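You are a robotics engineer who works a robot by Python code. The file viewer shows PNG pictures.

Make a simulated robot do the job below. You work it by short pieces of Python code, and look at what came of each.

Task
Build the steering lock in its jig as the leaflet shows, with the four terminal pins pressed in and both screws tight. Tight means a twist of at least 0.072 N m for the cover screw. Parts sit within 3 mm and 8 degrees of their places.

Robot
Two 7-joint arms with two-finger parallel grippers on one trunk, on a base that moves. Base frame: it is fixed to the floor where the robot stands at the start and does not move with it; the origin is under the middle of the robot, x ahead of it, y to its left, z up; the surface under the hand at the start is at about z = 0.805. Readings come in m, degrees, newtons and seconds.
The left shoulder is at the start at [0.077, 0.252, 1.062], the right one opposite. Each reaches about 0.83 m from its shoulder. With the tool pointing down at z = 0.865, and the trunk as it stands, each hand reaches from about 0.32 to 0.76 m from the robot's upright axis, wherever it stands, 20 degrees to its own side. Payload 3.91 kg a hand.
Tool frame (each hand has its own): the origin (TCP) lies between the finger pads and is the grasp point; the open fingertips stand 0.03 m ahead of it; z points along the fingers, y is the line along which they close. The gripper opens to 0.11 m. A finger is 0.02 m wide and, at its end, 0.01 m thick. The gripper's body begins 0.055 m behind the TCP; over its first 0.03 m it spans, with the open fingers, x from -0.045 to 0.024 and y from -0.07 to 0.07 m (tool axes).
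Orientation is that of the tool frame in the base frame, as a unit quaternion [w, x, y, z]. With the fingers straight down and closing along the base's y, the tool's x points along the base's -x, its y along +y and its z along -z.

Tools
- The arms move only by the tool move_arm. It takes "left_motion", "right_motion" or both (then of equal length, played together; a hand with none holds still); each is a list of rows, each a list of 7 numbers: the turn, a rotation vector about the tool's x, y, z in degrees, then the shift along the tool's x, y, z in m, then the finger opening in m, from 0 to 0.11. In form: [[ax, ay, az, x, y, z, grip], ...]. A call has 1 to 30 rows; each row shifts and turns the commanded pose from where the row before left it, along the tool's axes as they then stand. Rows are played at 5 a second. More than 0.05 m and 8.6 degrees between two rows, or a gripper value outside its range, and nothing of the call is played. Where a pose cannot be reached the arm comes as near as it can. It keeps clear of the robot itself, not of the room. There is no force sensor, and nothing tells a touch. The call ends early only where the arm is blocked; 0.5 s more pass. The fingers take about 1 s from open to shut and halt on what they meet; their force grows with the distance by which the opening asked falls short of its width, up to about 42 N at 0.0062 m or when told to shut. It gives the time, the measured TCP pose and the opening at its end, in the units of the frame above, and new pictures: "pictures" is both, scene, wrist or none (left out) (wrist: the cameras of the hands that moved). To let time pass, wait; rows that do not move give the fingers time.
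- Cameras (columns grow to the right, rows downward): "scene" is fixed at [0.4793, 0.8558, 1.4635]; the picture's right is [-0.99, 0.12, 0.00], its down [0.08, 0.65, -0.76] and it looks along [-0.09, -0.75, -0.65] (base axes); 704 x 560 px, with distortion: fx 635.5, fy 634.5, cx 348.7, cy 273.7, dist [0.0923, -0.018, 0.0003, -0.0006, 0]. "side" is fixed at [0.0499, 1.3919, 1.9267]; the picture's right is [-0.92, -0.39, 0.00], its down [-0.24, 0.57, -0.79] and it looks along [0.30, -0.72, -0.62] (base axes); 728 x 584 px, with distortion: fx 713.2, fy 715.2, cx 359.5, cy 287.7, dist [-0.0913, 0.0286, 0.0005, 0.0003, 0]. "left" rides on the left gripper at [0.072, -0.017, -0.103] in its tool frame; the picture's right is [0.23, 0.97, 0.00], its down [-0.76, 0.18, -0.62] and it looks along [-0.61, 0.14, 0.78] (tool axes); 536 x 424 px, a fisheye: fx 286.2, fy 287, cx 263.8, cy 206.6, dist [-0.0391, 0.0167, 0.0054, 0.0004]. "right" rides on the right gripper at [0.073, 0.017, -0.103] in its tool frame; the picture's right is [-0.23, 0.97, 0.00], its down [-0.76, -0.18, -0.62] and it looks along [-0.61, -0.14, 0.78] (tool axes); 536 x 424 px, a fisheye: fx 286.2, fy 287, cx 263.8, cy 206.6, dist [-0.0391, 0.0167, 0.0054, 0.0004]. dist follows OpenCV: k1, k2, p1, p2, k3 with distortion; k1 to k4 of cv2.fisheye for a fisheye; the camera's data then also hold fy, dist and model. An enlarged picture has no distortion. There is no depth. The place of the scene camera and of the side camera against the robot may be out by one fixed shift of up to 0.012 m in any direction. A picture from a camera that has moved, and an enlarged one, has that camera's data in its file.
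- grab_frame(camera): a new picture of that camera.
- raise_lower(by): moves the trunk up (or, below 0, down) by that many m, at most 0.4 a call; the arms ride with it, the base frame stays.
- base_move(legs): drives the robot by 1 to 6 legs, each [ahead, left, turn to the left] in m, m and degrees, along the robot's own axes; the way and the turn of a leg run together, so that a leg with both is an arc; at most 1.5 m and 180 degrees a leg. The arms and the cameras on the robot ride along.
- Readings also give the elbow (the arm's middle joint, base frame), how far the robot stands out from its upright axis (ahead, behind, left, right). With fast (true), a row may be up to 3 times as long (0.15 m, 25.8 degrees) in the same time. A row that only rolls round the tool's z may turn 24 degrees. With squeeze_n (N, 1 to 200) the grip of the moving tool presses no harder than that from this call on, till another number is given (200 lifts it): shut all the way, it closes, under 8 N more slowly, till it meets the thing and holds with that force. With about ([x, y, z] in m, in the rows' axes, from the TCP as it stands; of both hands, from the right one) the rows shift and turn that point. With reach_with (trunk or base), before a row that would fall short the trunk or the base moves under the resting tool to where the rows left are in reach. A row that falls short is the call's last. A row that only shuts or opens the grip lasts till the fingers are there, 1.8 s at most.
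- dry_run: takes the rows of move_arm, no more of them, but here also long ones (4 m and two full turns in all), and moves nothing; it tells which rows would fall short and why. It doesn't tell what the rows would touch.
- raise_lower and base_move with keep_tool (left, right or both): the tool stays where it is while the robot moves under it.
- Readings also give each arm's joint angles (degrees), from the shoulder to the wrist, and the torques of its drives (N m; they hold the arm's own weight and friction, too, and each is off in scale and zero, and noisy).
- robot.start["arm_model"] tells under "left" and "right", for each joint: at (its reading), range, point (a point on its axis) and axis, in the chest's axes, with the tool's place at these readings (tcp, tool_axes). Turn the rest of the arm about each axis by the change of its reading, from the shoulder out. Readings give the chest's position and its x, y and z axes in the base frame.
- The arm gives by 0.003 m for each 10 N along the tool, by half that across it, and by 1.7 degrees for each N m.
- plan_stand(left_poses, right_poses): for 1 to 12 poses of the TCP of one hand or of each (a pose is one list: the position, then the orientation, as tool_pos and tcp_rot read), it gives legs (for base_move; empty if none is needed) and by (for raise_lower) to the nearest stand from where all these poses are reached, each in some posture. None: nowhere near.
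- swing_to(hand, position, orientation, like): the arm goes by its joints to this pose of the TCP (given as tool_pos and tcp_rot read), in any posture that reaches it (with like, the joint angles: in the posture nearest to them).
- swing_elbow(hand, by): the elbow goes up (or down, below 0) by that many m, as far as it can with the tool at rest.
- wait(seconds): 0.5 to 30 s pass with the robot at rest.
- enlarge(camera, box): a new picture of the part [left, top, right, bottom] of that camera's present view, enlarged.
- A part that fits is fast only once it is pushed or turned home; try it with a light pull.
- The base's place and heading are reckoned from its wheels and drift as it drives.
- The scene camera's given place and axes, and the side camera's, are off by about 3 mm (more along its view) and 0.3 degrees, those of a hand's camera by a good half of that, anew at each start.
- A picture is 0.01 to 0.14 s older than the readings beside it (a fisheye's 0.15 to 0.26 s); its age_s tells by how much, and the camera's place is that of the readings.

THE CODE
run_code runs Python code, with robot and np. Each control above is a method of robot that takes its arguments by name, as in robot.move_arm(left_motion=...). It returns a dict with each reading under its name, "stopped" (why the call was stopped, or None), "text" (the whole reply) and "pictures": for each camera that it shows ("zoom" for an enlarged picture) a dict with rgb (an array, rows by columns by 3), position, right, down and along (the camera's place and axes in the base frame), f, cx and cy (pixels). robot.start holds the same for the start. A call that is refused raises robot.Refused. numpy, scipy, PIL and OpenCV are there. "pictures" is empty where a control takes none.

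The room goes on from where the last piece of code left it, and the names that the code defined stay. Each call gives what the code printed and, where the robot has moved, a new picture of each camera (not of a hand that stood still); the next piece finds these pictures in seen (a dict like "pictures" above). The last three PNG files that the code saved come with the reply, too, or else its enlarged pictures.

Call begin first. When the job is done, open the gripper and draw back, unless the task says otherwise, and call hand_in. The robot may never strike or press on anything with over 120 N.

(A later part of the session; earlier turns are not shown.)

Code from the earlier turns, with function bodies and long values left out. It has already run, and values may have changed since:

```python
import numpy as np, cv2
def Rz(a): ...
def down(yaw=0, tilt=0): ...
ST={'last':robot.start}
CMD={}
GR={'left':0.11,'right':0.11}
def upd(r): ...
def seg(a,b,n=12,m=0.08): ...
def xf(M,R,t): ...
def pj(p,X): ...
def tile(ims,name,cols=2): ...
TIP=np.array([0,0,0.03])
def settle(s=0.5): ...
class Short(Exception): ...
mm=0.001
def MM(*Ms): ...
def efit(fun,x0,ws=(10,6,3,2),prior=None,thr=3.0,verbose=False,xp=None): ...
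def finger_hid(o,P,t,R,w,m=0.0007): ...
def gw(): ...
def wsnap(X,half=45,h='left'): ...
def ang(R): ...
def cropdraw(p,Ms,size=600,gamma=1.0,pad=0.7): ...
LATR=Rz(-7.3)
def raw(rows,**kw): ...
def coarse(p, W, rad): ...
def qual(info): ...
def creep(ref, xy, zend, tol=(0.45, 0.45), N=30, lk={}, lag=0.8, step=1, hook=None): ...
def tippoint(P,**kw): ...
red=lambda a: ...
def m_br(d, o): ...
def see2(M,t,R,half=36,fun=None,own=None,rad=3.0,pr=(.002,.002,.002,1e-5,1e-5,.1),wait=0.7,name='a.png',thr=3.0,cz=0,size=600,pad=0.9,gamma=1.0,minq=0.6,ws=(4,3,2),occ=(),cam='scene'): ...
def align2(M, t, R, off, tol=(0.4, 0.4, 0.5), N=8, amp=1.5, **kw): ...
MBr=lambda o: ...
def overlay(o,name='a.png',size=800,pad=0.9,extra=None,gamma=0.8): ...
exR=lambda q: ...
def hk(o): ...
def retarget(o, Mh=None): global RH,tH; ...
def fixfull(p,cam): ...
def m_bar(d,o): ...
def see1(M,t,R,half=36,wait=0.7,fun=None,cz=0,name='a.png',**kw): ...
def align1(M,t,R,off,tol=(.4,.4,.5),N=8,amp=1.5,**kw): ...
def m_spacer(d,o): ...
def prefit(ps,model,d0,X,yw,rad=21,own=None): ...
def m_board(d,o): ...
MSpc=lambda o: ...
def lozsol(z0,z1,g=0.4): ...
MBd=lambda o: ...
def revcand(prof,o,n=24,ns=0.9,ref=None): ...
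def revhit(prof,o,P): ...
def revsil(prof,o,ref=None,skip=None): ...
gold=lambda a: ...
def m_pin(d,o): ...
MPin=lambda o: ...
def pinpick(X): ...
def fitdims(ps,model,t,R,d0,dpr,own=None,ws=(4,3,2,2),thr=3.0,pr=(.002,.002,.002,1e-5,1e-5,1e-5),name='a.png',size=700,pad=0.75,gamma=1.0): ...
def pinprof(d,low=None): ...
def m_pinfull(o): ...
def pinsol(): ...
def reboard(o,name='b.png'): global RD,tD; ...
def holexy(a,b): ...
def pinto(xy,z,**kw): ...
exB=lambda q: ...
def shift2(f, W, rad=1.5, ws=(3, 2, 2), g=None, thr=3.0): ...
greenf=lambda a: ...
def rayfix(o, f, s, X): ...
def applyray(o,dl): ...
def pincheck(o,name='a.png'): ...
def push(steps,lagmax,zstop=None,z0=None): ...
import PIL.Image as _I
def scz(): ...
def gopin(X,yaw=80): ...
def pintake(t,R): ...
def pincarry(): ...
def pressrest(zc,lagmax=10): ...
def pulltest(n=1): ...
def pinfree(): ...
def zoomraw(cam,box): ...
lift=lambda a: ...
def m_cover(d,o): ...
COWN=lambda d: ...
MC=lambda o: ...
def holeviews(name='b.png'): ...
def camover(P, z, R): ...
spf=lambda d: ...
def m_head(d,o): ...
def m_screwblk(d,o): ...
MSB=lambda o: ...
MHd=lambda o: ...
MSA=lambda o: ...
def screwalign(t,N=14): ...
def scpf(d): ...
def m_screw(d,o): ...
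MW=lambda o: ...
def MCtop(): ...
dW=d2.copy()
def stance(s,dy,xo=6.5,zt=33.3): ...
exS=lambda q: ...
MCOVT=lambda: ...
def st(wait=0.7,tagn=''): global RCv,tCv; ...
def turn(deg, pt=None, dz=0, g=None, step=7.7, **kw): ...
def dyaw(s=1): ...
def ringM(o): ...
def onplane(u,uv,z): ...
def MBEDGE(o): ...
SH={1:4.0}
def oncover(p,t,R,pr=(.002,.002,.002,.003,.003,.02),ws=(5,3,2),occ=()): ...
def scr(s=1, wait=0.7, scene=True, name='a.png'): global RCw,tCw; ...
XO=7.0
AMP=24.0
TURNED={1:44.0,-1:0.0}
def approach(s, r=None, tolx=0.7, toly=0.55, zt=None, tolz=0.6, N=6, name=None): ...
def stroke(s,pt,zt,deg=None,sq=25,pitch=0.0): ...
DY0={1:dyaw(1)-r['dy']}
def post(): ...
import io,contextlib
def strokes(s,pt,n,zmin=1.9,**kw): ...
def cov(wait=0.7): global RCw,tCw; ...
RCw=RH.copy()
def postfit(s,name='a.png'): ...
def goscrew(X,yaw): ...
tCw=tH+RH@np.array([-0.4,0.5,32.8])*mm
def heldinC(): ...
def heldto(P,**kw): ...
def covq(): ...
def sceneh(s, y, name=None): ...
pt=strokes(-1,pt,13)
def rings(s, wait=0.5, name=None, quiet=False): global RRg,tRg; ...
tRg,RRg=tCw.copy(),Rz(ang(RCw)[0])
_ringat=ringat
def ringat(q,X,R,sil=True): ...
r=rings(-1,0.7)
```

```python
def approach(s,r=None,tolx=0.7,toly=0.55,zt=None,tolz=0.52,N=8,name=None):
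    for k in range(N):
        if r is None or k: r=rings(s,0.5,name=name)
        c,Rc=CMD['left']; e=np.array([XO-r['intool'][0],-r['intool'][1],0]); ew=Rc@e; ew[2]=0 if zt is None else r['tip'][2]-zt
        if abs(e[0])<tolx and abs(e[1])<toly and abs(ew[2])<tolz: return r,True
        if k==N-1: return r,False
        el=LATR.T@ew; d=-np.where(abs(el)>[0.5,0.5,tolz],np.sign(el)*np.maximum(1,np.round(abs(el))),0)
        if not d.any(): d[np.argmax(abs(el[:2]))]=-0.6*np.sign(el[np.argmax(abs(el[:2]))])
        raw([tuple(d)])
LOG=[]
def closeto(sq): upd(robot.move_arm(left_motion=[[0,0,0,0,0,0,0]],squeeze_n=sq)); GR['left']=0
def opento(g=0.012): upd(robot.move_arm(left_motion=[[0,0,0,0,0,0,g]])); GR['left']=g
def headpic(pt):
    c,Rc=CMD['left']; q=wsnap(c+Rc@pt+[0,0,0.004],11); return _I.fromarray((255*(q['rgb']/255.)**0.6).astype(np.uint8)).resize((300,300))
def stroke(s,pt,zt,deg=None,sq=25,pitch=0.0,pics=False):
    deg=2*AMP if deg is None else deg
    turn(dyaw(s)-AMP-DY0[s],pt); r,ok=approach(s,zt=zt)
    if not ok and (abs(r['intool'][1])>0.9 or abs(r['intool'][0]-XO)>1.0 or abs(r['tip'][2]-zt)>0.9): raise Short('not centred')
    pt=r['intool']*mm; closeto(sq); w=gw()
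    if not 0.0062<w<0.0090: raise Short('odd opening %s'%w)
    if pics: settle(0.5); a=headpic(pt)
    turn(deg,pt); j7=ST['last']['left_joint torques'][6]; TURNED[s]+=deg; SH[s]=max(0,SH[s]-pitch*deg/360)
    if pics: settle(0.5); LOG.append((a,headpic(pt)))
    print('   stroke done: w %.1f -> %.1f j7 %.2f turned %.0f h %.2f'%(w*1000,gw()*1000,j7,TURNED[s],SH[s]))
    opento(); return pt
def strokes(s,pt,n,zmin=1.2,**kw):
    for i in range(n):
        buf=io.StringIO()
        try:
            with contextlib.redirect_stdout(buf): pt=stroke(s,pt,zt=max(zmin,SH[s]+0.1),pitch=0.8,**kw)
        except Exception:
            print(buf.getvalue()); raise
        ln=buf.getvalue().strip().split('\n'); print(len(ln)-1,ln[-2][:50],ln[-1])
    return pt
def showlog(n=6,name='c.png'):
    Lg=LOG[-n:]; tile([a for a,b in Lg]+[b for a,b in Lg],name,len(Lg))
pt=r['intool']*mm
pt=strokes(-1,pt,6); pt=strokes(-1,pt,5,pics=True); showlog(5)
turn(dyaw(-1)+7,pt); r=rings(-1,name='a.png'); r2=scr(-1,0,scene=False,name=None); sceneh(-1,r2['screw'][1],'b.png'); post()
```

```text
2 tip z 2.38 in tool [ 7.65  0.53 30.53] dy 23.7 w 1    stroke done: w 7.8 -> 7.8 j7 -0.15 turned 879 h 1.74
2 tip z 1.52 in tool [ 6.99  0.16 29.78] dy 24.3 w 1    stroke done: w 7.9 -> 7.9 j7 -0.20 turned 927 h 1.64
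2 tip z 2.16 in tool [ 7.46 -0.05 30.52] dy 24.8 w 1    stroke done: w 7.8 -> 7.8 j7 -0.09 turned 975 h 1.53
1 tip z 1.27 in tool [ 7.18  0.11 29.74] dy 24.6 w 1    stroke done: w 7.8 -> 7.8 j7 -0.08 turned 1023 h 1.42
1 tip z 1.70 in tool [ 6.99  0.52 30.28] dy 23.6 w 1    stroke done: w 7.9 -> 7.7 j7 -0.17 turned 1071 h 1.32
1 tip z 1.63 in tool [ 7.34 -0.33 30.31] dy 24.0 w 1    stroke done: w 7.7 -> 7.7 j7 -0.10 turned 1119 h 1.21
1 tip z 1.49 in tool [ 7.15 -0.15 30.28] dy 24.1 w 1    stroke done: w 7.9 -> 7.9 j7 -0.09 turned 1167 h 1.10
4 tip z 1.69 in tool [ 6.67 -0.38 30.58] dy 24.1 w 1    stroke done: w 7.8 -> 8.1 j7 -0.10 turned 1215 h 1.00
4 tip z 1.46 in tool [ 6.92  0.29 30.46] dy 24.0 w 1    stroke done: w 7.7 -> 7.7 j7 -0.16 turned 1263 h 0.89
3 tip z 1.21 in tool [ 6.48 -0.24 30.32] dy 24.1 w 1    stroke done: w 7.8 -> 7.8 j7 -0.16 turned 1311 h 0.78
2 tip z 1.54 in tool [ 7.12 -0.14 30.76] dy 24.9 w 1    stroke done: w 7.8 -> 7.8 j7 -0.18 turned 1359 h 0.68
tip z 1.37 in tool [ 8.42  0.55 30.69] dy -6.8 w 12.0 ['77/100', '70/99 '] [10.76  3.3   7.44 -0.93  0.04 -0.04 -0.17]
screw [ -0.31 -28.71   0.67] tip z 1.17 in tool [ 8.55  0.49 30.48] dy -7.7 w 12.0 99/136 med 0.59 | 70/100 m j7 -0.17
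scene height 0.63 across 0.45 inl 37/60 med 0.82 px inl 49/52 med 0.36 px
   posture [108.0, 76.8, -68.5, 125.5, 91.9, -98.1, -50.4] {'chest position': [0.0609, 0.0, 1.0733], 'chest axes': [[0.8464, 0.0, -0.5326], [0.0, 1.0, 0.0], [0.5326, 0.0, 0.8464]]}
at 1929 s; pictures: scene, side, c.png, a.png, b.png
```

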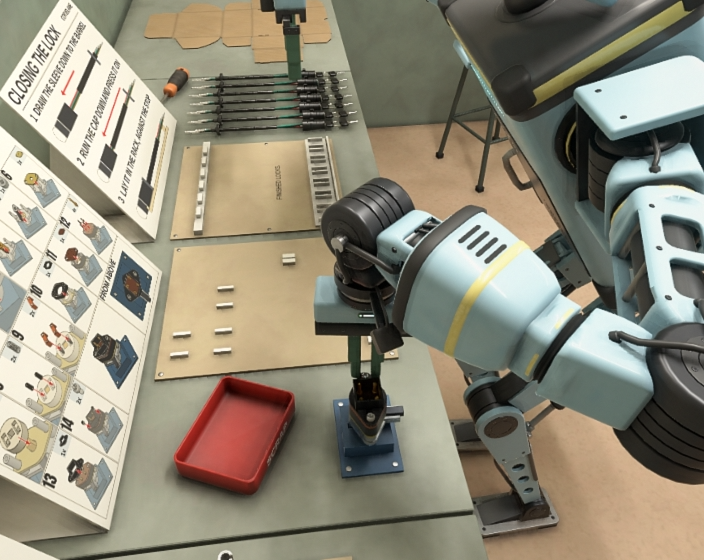

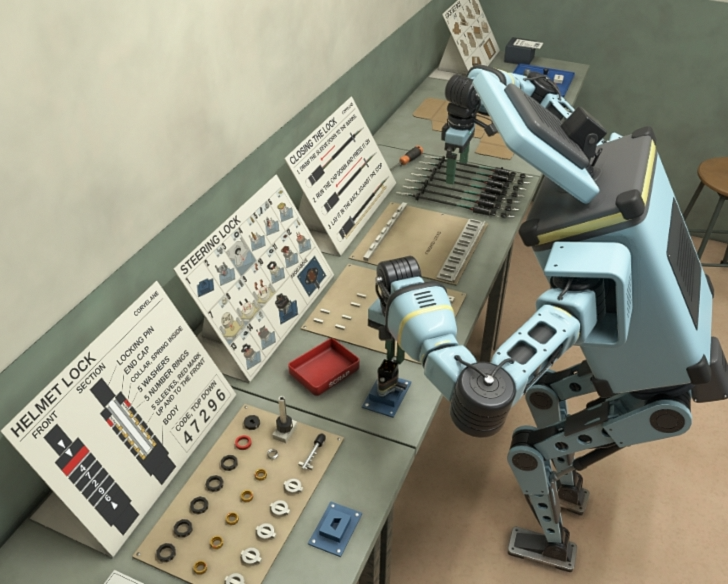

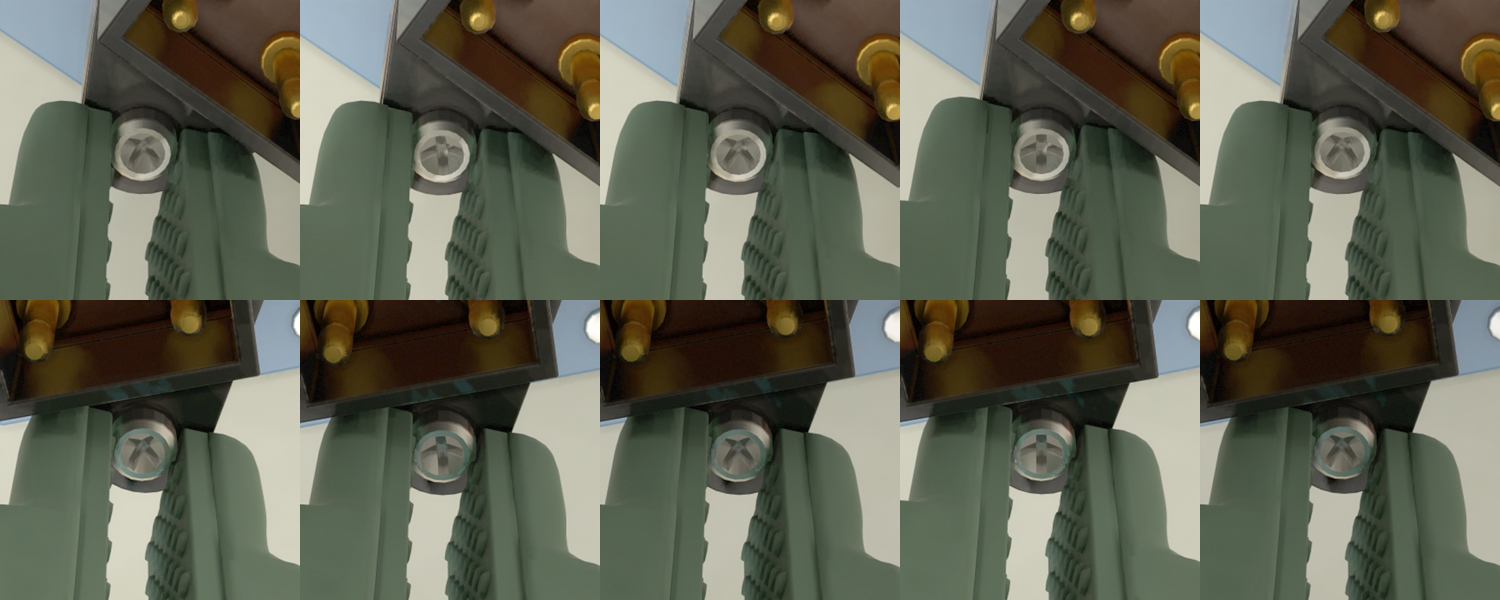

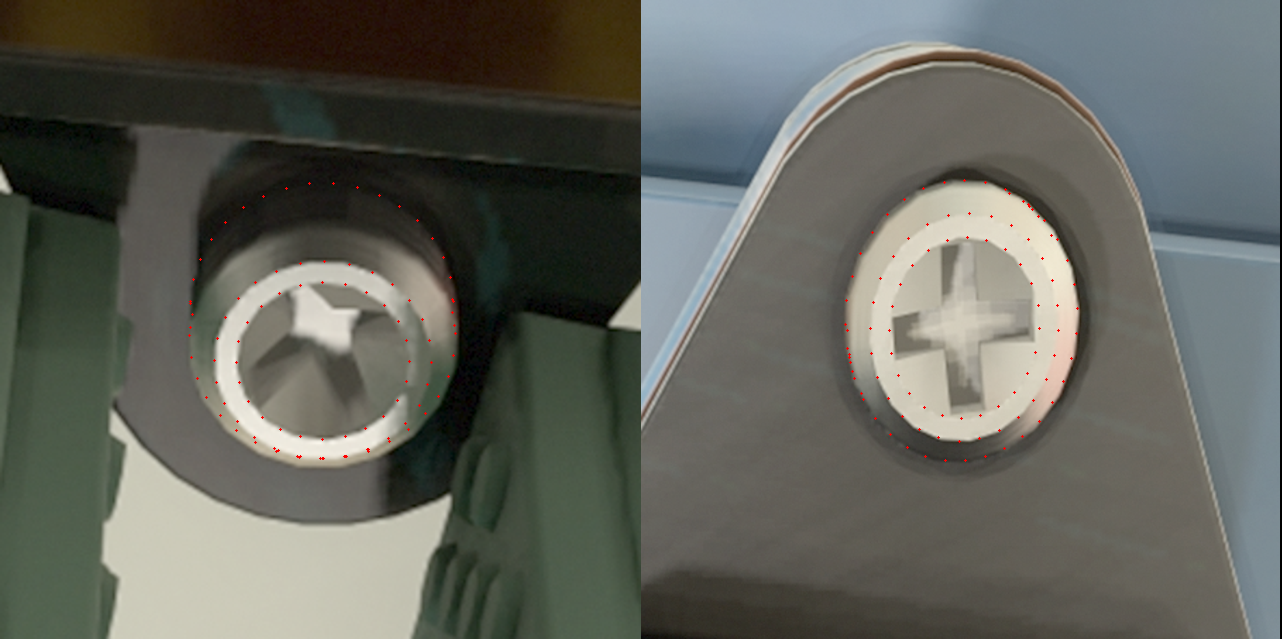

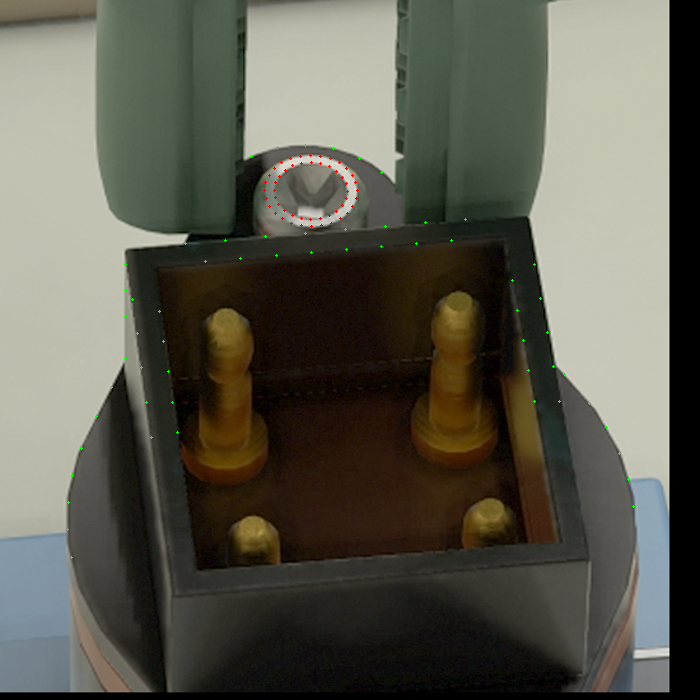

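```python
def headpic(pt):
    c,Rc=CMD['left']; q=wsnap(c+Rc@pt+[0,0,0.004],11); a=(255*(q['rgb']/255.)**0.6).astype(np.uint8); n=a.shape[0]
    return _I.fromarray(a[n//2-95:n//2+95,n//2-95:n//2+95]).resize((320,320),_I.BICUBIC)
pt=r['intool']*mm
pt=strokes(-1,pt,5,pics=True); showlog(5)
```

```text
3 tip z 1.49 in tool [ 7.17  0.11 30.81] dy 24.2 w 1    stroke done: w 7.9 -> 7.9 j7 -0.11 turned 1407 h 0.57
2 tip z 0.76 in tool [ 7.2  -0.1  30.19] dy 24.8 w 1    stroke done: w 7.9 -> 7.9 j7 -0.18 turned 1455 h 0.46
1 tip z 1.03 in tool [ 7.49 -0.51 30.56] dy 24.9 w 1    stroke done: w 7.8 -> 7.9 j7 -0.14 turned 1503 h 0.36
1 tip z 1.34 in tool [ 7.34 -0.2  30.99] dy 24.8 w 1    stroke done: w 8.0 -> 8.0 j7 -0.13 turned 1551 h 0.25
1 tip z 0.79 in tool [ 6.86  0.29 30.54] dy 24.9 w 1    stroke done: w 7.9 -> 7.9 j7 -0.13 turned 1599 h 0.14
at 1964 s; pictures: scene, left, side, c.png
```

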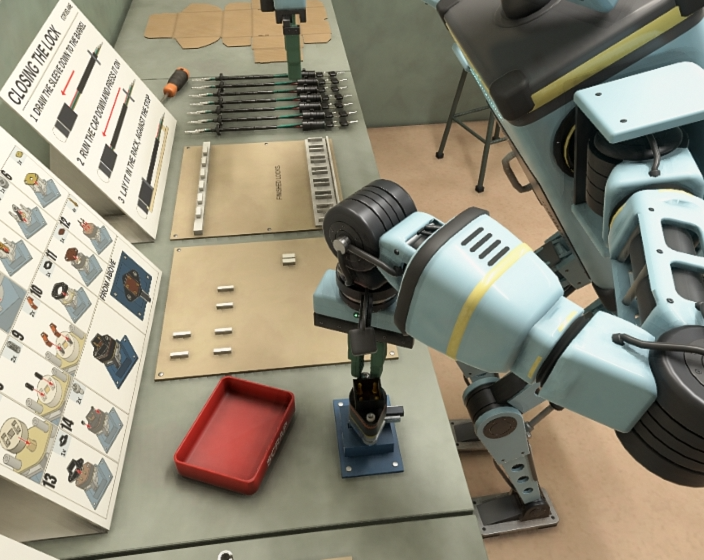

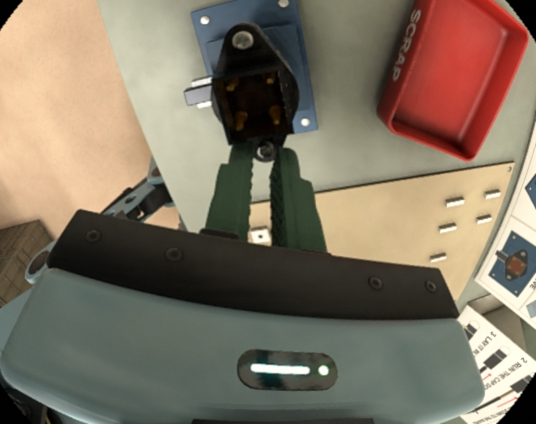

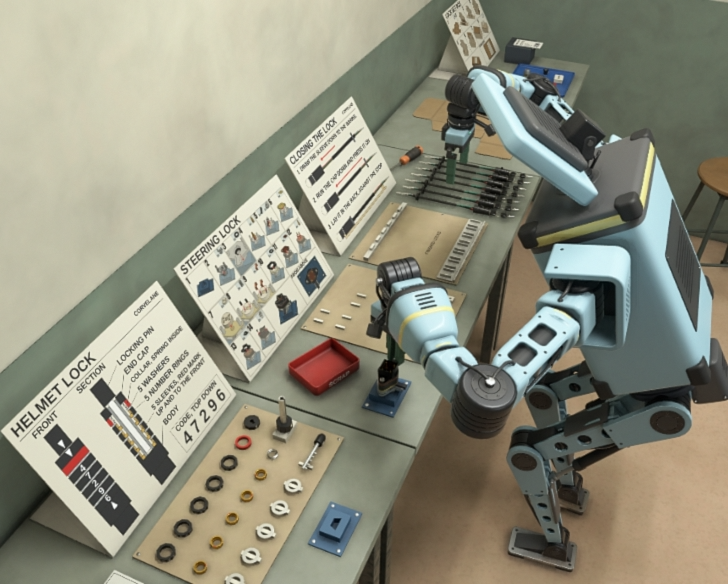

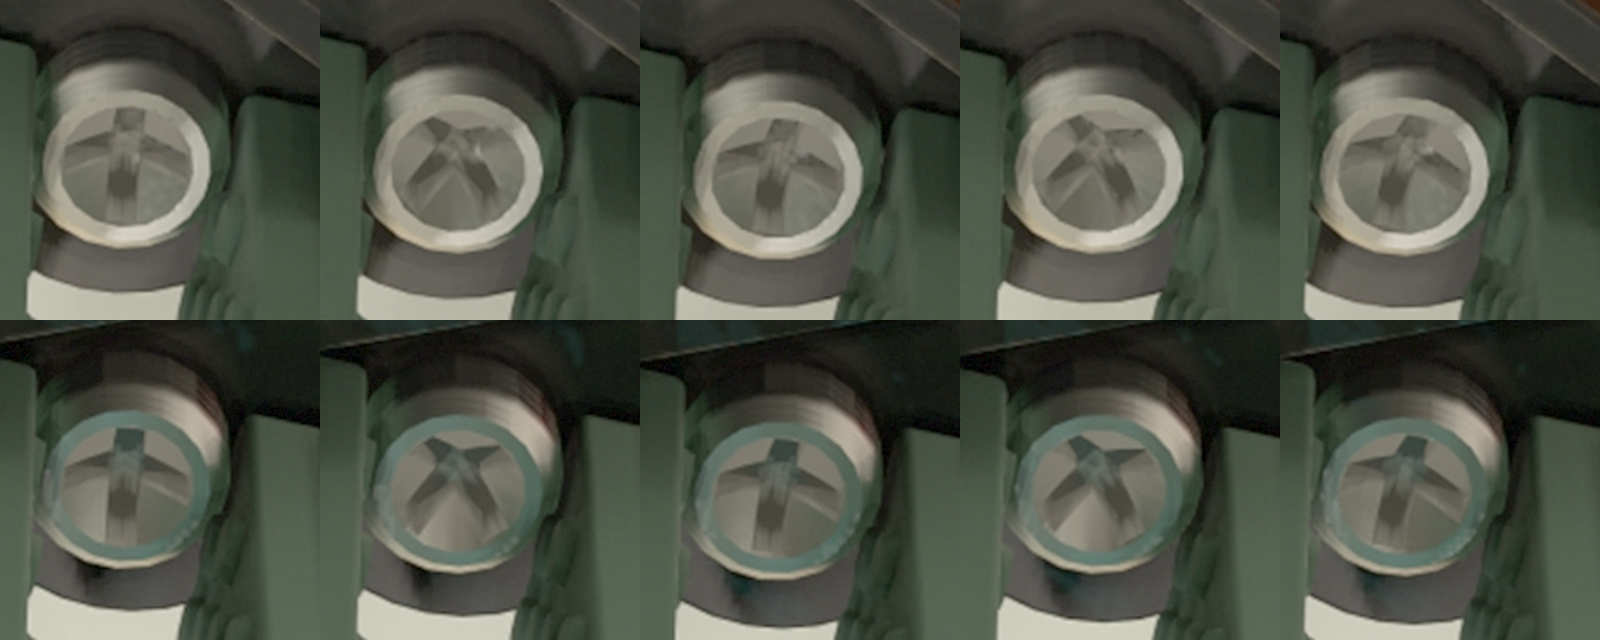

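```python
def stroke(s,pt,zt,deg=None,sq=25,pitch=0.0,pics=False):
    deg=2*AMP if deg is None else deg
    turn(dyaw(s)-AMP-DY0[s],pt); r,ok=approach(s,zt=zt)
    if not ok and (abs(r['intool'][1])>0.9 or abs(r['intool'][0]-XO)>1.0 or abs(r['tip'][2]-zt)>0.9): raise Short('not centred')
    pt=r['intool']*mm; closeto(sq); w=gw()
    if not 0.0062<w<0.0090: raise Short('odd opening %s'%w)
    if pics: settle(0.5); a=headpic(pt)
    turn(deg,pt); j7=[ST['last']['left_joint torques'][6]]; TURNED[s]+=deg; SH[s]=max(0,SH[s]-pitch*deg/360)
    if pics:
        for i in range(3): settle(0.5); j7.append(ST['last']['left_joint torques'][6])
        LOG.append((a,headpic(pt)))
    print('   stroke done: w %.1f -> %.1f j7 %s turned %.0f h %.2f'%(w*1000,gw()*1000,j7,TURNED[s],SH[s]))
    opento(); return pt
pt=strokes(-1,pt,2,pics=True); showlog(3)
```

```text
1 tip z 1.07 in tool [ 6.81  0.28 30.92] dy 24.8 w 1    stroke done: w 7.5 -> 7.6 j7 [-0.14, -0.13, -0.17, -0.12] turned 1647 h 0.04
2 tip z 1.49 in tool [ 7.49 -0.17 31.46] dy 23.6 w 1    stroke done: w 7.5 -> 7.4 j7 [-0.2, -0.1, -0.12, -0.15] turned 1695 h 0.00
at 1980 s; pictures: scene, side, c.png
```

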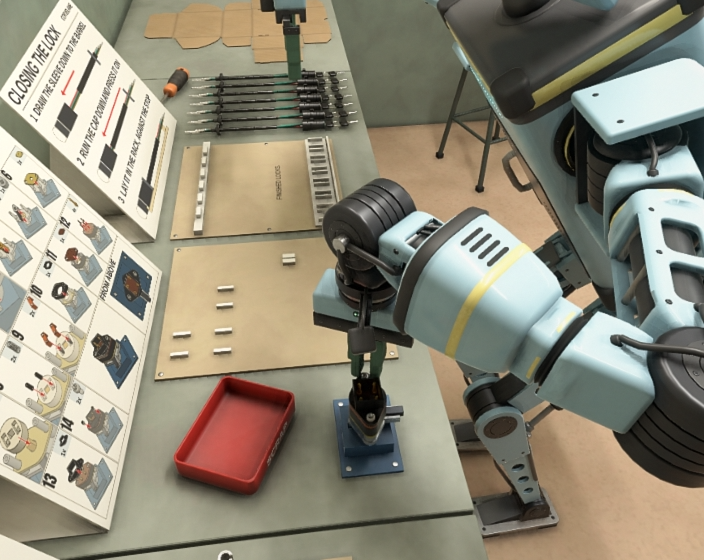

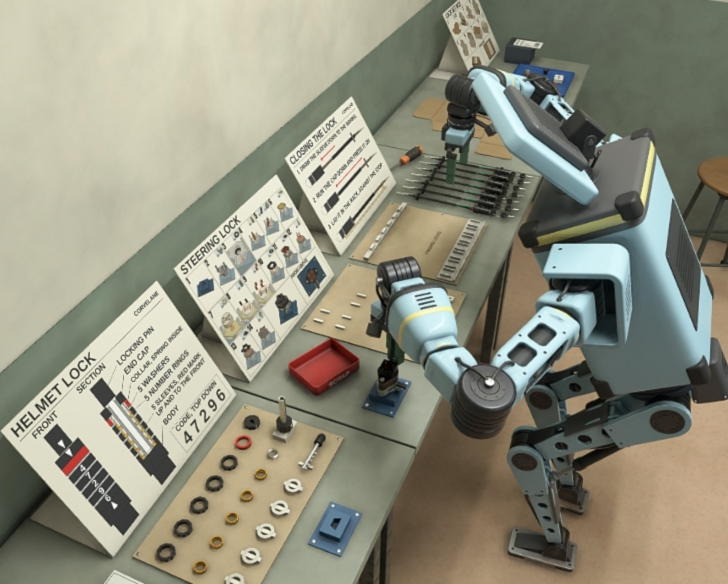

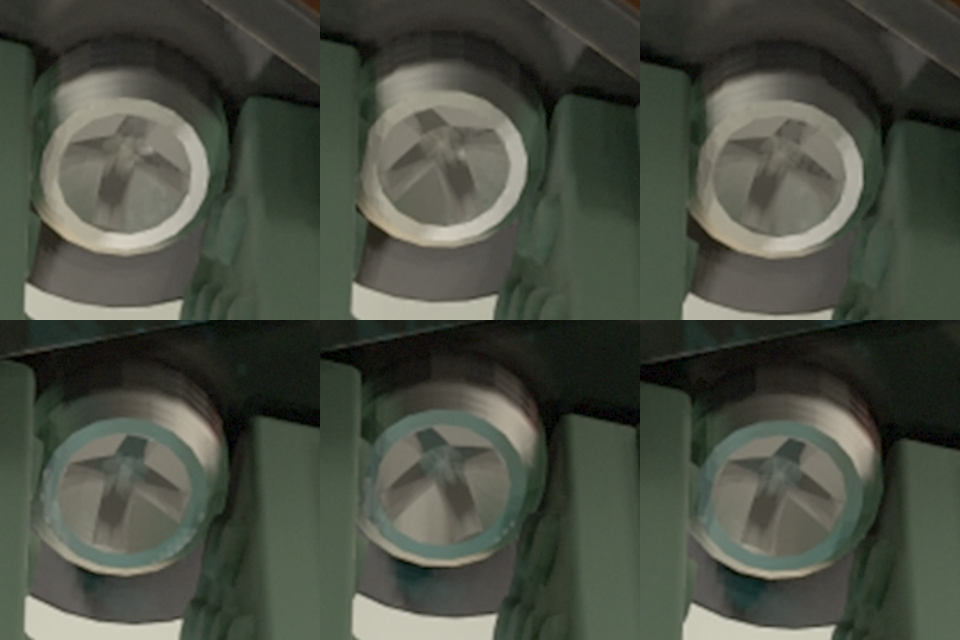

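```python
SH[-1]=-0.07
def one(s,pt,n=1,sq=25,zt=1.1,adv=True,deg=None):
    for i in range(n):
        h=SH[s]; buf=io.StringIO()
        try:
            with contextlib.redirect_stdout(buf): pt=stroke(s,pt,zt=zt,pitch=0.0,pics=True,sq=sq,deg=deg)
        except Exception:
            print(buf.getvalue()); raise
        SH[s]=h-(0.107 if adv else 0); ln=buf.getvalue().strip().split('\n'); print(len(ln)-1,ln[-2][:50],ln[-1][:-7],'h %.2f'%SH[s])
    return pt
pt=one(-1,pt,2); showlog(3)
```

```text
1 tip z 1.51 in tool [ 7.5   0.17 31.58] dy 24.3 w 1    stroke done: w 7.7 -> 7.7 j7 [-0.13, -0.13, -0.13, -0.14] turned 1743 h -0.18
2 tip z 1.38 in tool [ 7.32  0.09 31.55] dy 25.6 w 1    stroke done: w 7.5 -> 7.5 j7 [-0.19, -0.06, -0.14, -0.13] turned 1791 h -0.28
at 1996 s; pictures: scene, side, c.png
```

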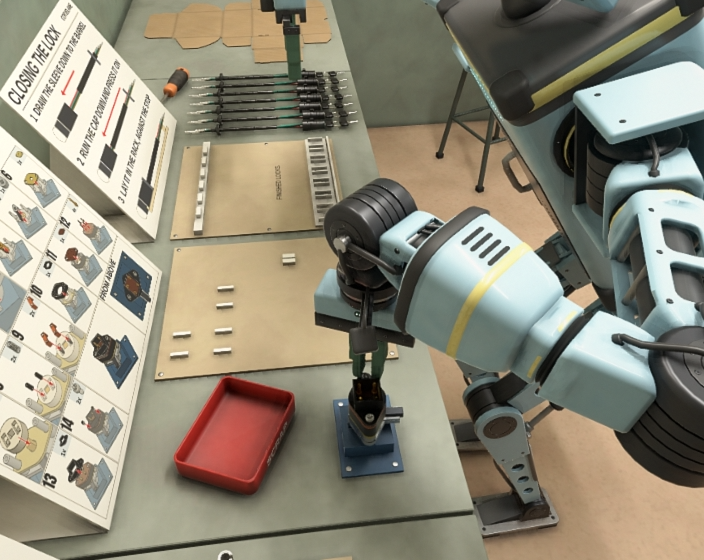

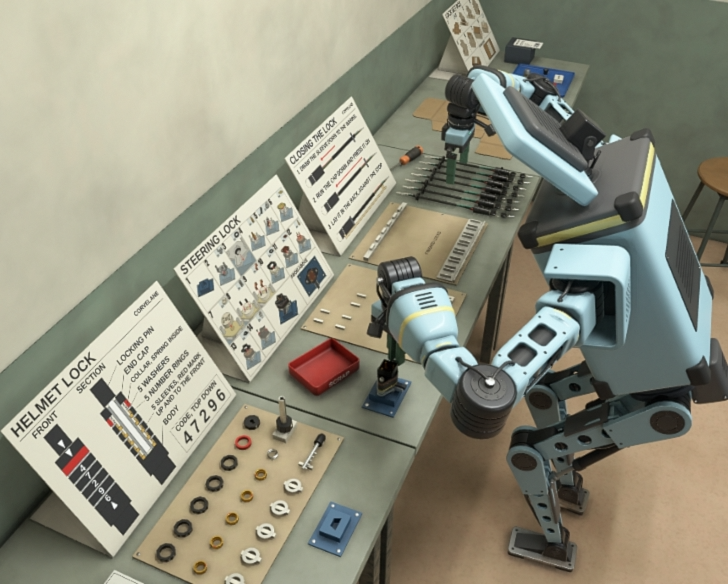

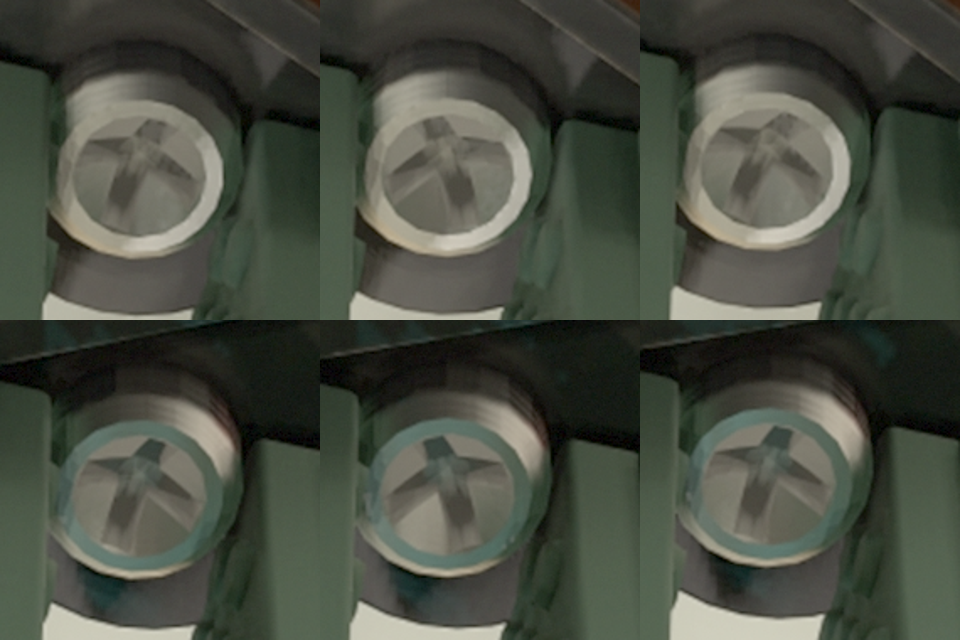

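```python
SH[-1]=-0.25
pt=one(-1,pt,1,adv=False,zt=0.95); showlog(2)
```

```text
2 tip z 0.90 in tool [ 7.44 -0.35 31.15] dy 25.4 w 1    stroke done: w 7.9 -> 7.8 j7 [-0.17, -0.12, -0.12, -0.13] turned 1839 h -0.25
at 2005 s; pictures: scene, side, c.png
```

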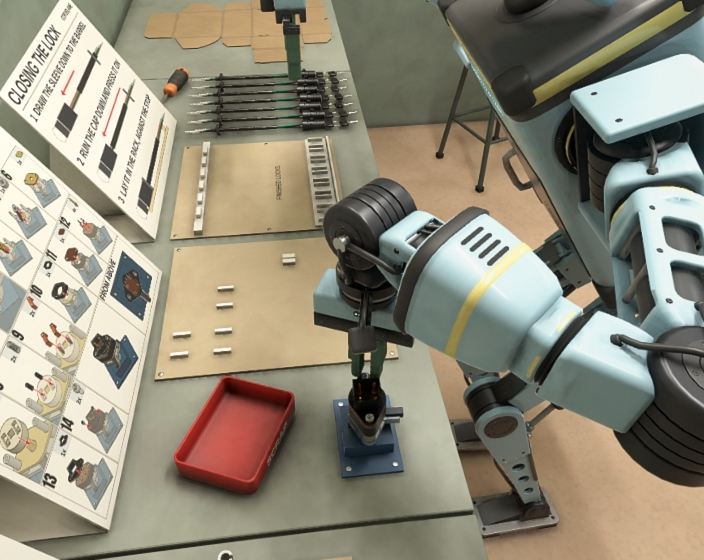

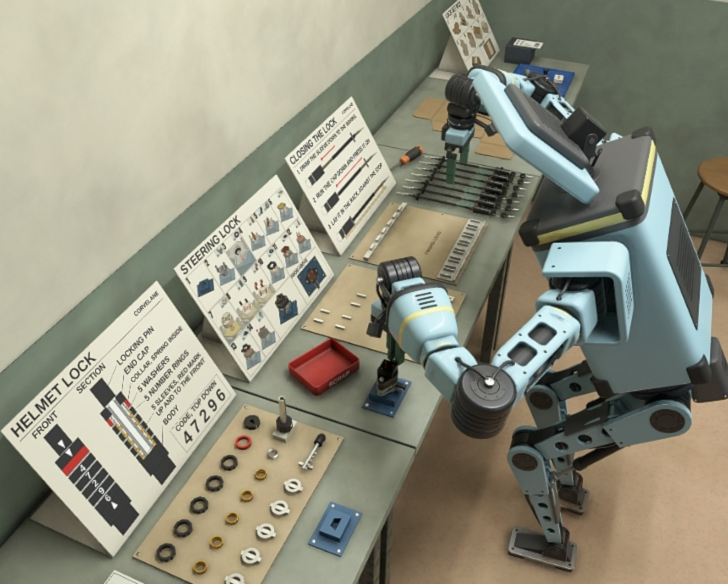

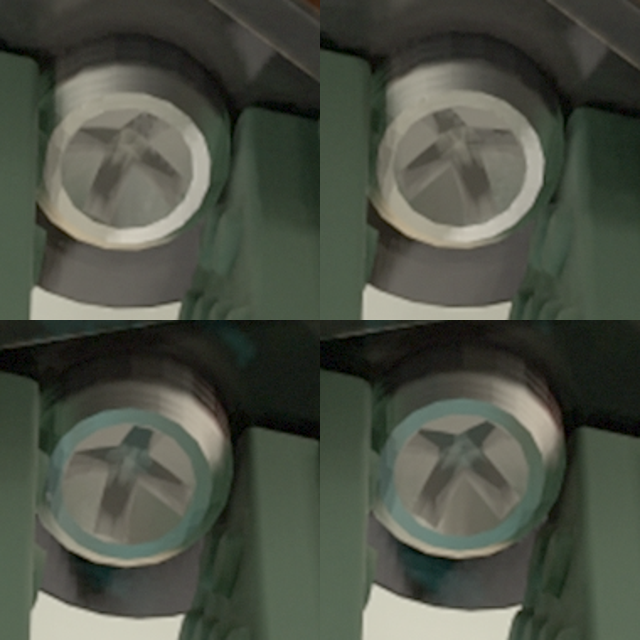

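```python
from scipy.ndimage import map_coordinates,gaussian_filter
def crossM(a,k=0.9,hw=0.55):
    M=[]
    for j in range(4):
        u=np.array([np.cos(np.radians(a+90*j)),np.sin(np.radians(a+90*j))]); v=np.array([-u[1],u[0]])
        for s in(-1,1):
            P=lambda r:(*(u*r+v*s*hw),dW[3]-k*(dW[4]-np.hypot(r,hw)))
            M.append(seg(P(1.3),P(2.75),6,0.02))
    return MM(*M)
def crossang(q,X,R,k=0.9):
    # clockwise angle of the cross in the frame R, modulo 90
    g=gaussian_filter(q['rgb'].astype(float).mean(-1),1.0); Gy,Gx=np.gradient(g); A=np.arange(0,90,1.0); sc=[]
    for a in A:
        W=xf(crossM(-a,k),R,X); uv=pj(q,W[:,:3]); t=pj(q,W[:,:3]+W[:,3:]*1e-4)-uv; t/=np.linalg.norm(t,axis=1)[:,None]
        sc.append(np.sqrt(abs(-map_coordinates(Gx,uv.T[::-1],order=1)*t[:,1]+map_coordinates(Gy,uv.T[::-1],order=1)*t[:,0])).mean())
    sc=np.array(sc); i=np.argmax(sc); return A[i],sc[i]/np.median(sc)
def cross(s,pt,ims=None):
    c,Rc=CMD['left']; X=c+Rc@pt; q=wsnap(X+[0,0,0.004],24); X,W,info=ringat(q,X,RRg); a,cf=crossang(q,X,RRg)
    if ims is not None: ims.append(cropdraw(q,[xf(crossM(-a),RRg,X)],320,0.6,0.75))
    return a,round(cf,2)
def tighten(s,pt,sq,steps,zt=0.95,name='a.png'):
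    turn(dyaw(s)-AMP-DY0[s],pt); r,ok=approach(s,zt=zt,tolz=0.45,toly=0.4,tolx=0.6,N=12); pt=r['intool']*mm; ims=[]
    print('open: cross',cross(s,pt,ims)); closeto(sq); settle(0.5)
    print('closed w %.1f cross'%(gw()*1000),cross(s,pt,ims),np.array(ST['last']['left_joint torques'])); tot=0
    for d in steps:
        turn(d,pt); tot+=d; T=[ST['last']['left_joint torques']]
        for i in range(2): settle(0.5); T.append(ST['last']['left_joint torques'])
        T=np.array(T); print('hand %.1f w %.1f cross'%(tot,gw()*1000),cross(s,pt,ims),'j7',T[:,6],'j5 j6',T[:,4:6].mean(0).round(2))
    opento(); settle(0.5); print('open: cross',cross(s,pt,ims),'j7',ST['last']['left_joint torques'][6]); tile(ims,name,6); return pt
pt=tighten(-1,pt,200,[4,4,4,8,8,8,2,2,2])
```

```text
tip z 0.41 in tool [ 7.37 -0.49 30.66] dy 25.4 w 11.6 ['77/100', '65/95 '] [10.91  3.13  7.54 -0.86  0.07 -0.03 -0.17]
tip z 1.93 in tool [ 6.71  0.42 32.18] dy 25.5 w 11.6 ['72/100', '56/95 '] [10.77  3.3   7.4  -0.9   0.09 -0.04 -0.17]
tip z 0.94 in tool [ 7.15 -0.43 31.19] dy 25.5 w 11.6 ['75/96 ', '57/95 '] [10.58  2.82  7.57 -0.73  0.05 -0.07 -0.13]
tip z 0.93 in tool [ 7.22 -0.44 31.18] dy 25.5 w 11.6 ['75/100', '57/95 '] [10.56  3.12  7.86 -0.87  0.09 -0.01 -0.14]
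tip z 0.94 in tool [ 6.77  0.43 31.19] dy 25.5 w 11.6 ['77/100', '56/95 '] [10.6   3.56  7.45 -0.89  0.08 -0.04 -0.12]
tip z 0.93 in tool [ 6.69  0.44 31.18] dy 25.5 w 11.6 ['77/100', '61/95 '] [10.78  3.15  7.62 -0.95  0.05 -0.04 -0.15]
tip z 0.96 in tool [ 7.12 -0.44 31.21] dy 25.5 w 11.6 ['76/100', '61/95 '] [10.66  2.99  7.61 -0.7   0.06 -0.03 -0.13]
tip z 0.92 in tool [ 7.21 -0.44 31.17] dy 25.5 w 11.6 ['74/100', '55/95 '] [10.91  3.43  7.67 -0.92  0.08 -0.02 -0.16]
tip z 0.92 in tool [ 6.76  0.43 31.17] dy 25.5 w 11.6 ['77/100', '60/95 '] [10.78  3.43  7.49 -0.93  0.04 -0.03 -0.14]
tip z 0.89 in tool [ 7.1  -0.42 31.14] dy 25.5 w 11.6 ['75/100', '57/95 '] [10.73  2.82  7.51 -0.84  0.06 -0.01 -0.14]
tip z 0.89 in tool [ 6.76  0.43 31.14] dy 25.5 w 11.6 ['77/100', '57/95 '] [10.49  3.62  7.54 -0.94  0.05 -0.05 -0.14]
tip z 1.87 in tool [ 7.07 -0.44 32.12] dy 25.5 w 11.6 ['74/100', '56/95 '] [10.8   2.73  7.51 -0.74  0.09 -0.04 -0.14]
open: cross (np.float64(42.0), np.float64(1.57))
closed w 7.1 cross (np.float64(42.0), np.float64(1.71)) [10.76  3.52  7.55 -0.83 -0.04 -0.12 -0.12]
hand 4.0 w 7.2 cross (np.float64(50.0), np.float64(1.73)) j7 [-0.18 -0.18 -0.12] j5 j6 [0.19 0.11]
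hand 8.0 w 7.2 cross (np.float64(51.0), np.float64(1.7)) j7 [-0.18 -0.19 -0.18] j5 j6 [-0.08  0.1 ]
hand 12.0 w 7.2 cross (np.float64(56.0), np.float64(1.95)) j7 [-0.22 -0.17 -0.16] j5 j6 [-0.04  0.1 ]
hand 20.0 w 7.2 cross (np.float64(64.0), np.float64(1.75)) j7 [-0.27 -0.15 -0.18] j5 j6 [-0.02  0.17]
hand 28.0 w 7.2 cross (np.float64(72.0), np.float64(1.78)) j7 [-0.19 -0.21 -0.19] j5 j6 [0.26 0.33]
hand 36.0 w 7.2 cross (np.float64(79.0), np.float64(1.65)) j7 [-0.25 -0.19 -0.17] j5 j6 [0.03 0.12]
hand 38.0 w 7.2 cross (np.float64(81.0), np.float64(1.57)) j7 [-0.25 -0.18 -0.18] j5 j6 [0.03 0.15]
hand 40.0 w 7.2 cross (np.float64(83.0), np.float64(1.71)) j7 [-0.26 -0.18 -0.17] j5 j6 [0.01 0.16]
hand 42.0 w 7.2 cross (np.float64(84.0), np.float64(1.77)) j7 [-0.23 -0.21 -0.17] j5 j6 [0.34 0.32]
open: cross (np.float64(83.0), np.float64(1.86)) j7 -0.16
at 2035 s; pictures: scene, left, side, a.png
```

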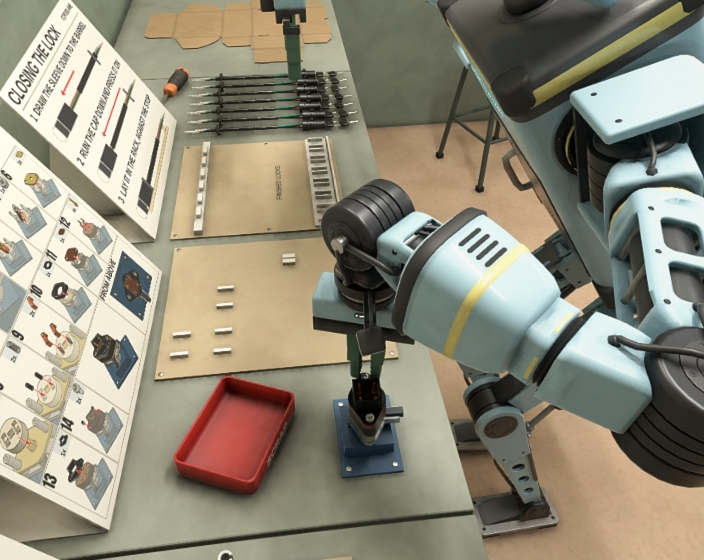

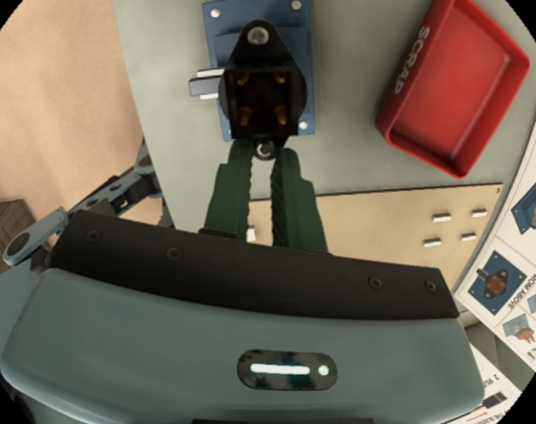

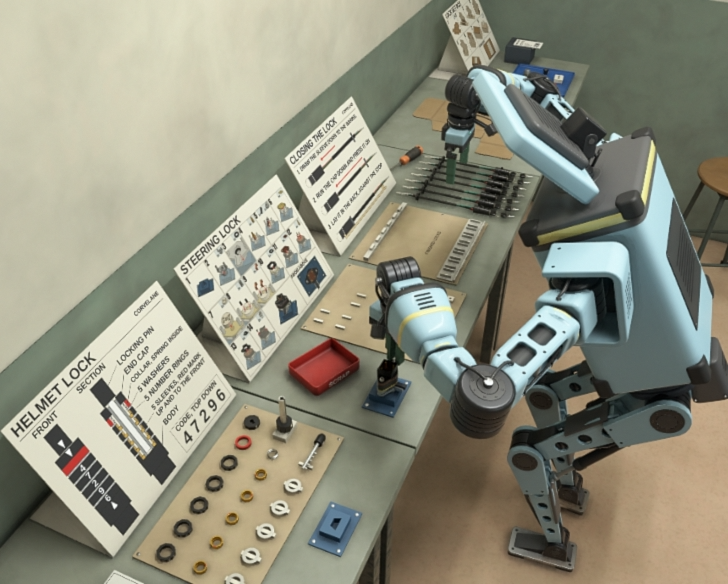

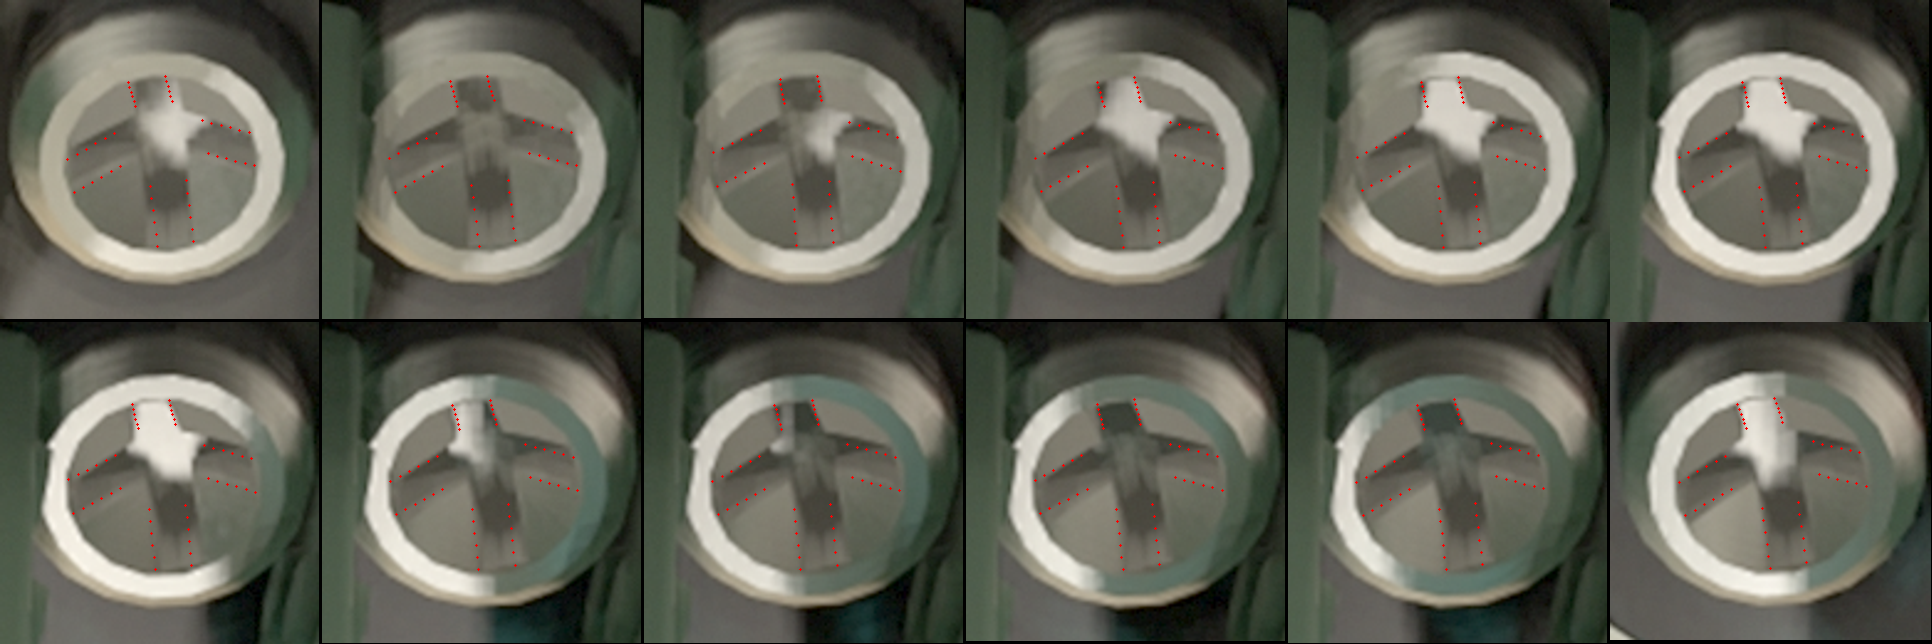

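```python
import inspect
pt=tighten(-1,pt,200,[4,4,4,8,8,8,4,4])
```

```text
tip z 0.73 in tool [ 7.95 -0.23 30.98] dy 25.3 w 12.5 ['78/100', '66/95 '] [10.76  3.24  7.51 -0.58  0.04 -0.02 -0.2 ]
tip z 0.67 in tool [ 6.77  0.18 30.92] dy 25.2 w 12.5 ['80/100', '68/95 '] [10.59  3.98  7.84 -1.    0.1  -0.04 -0.14]
open: cross (np.float64(70.0), np.float64(1.44))
closed w 7.7 cross (np.float64(85.0), np.float64(1.5)) [10.54  3.25  7.63 -0.79  0.07 -0.04 -0.13]
hand 4.0 w 7.7 cross (np.float64(89.0), np.float64(1.57)) j7 [-0.22 -0.15 -0.14] j5 j6 [ 0.39 -0.36]
hand 8.0 w 7.7 cross (np.float64(77.0), np.float64(1.57)) j7 [-0.24 -0.16 -0.17] j5 j6 [ 0.35 -0.34]
hand 12.0 w 7.1 cross (np.float64(80.0), np.float64(1.6)) j7 [-0.17 -0.18 -0.17] j5 j6 [ 0.02 -0.03]
hand 20.0 w 7.1 cross (np.float64(86.0), np.float64(1.7)) j7 [-0.25 -0.17 -0.18] j5 j6 [ 0.35 -0.27]
hand 28.0 w 7.2 cross (np.float64(88.0), np.float64(1.81)) j7 [-0.21 -0.17 -0.18] j5 j6 [ 0.28 -0.15]
hand 36.0 w 7.2 cross (np.float64(11.0), np.float64(1.62)) j7 [-0.24 -0.18 -0.21] j5 j6 [ 0.16 -0.07]
hand 40.0 w 7.2 cross (np.float64(6.0), np.float64(1.76)) j7 [-0.21 -0.18 -0.17] j5 j6 [ 0.41 -0.27]
hand 44.0 w 7.3 cross (np.float64(13.0), np.float64(1.81)) j7 [-0.21 -0.17 -0.18] j5 j6 [ 0.4  -0.31]
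open: cross (np.float64(14.0), np.float64(1.66)) j7 -0.15
at 2055 s; pictures: scene, side, a.png
```

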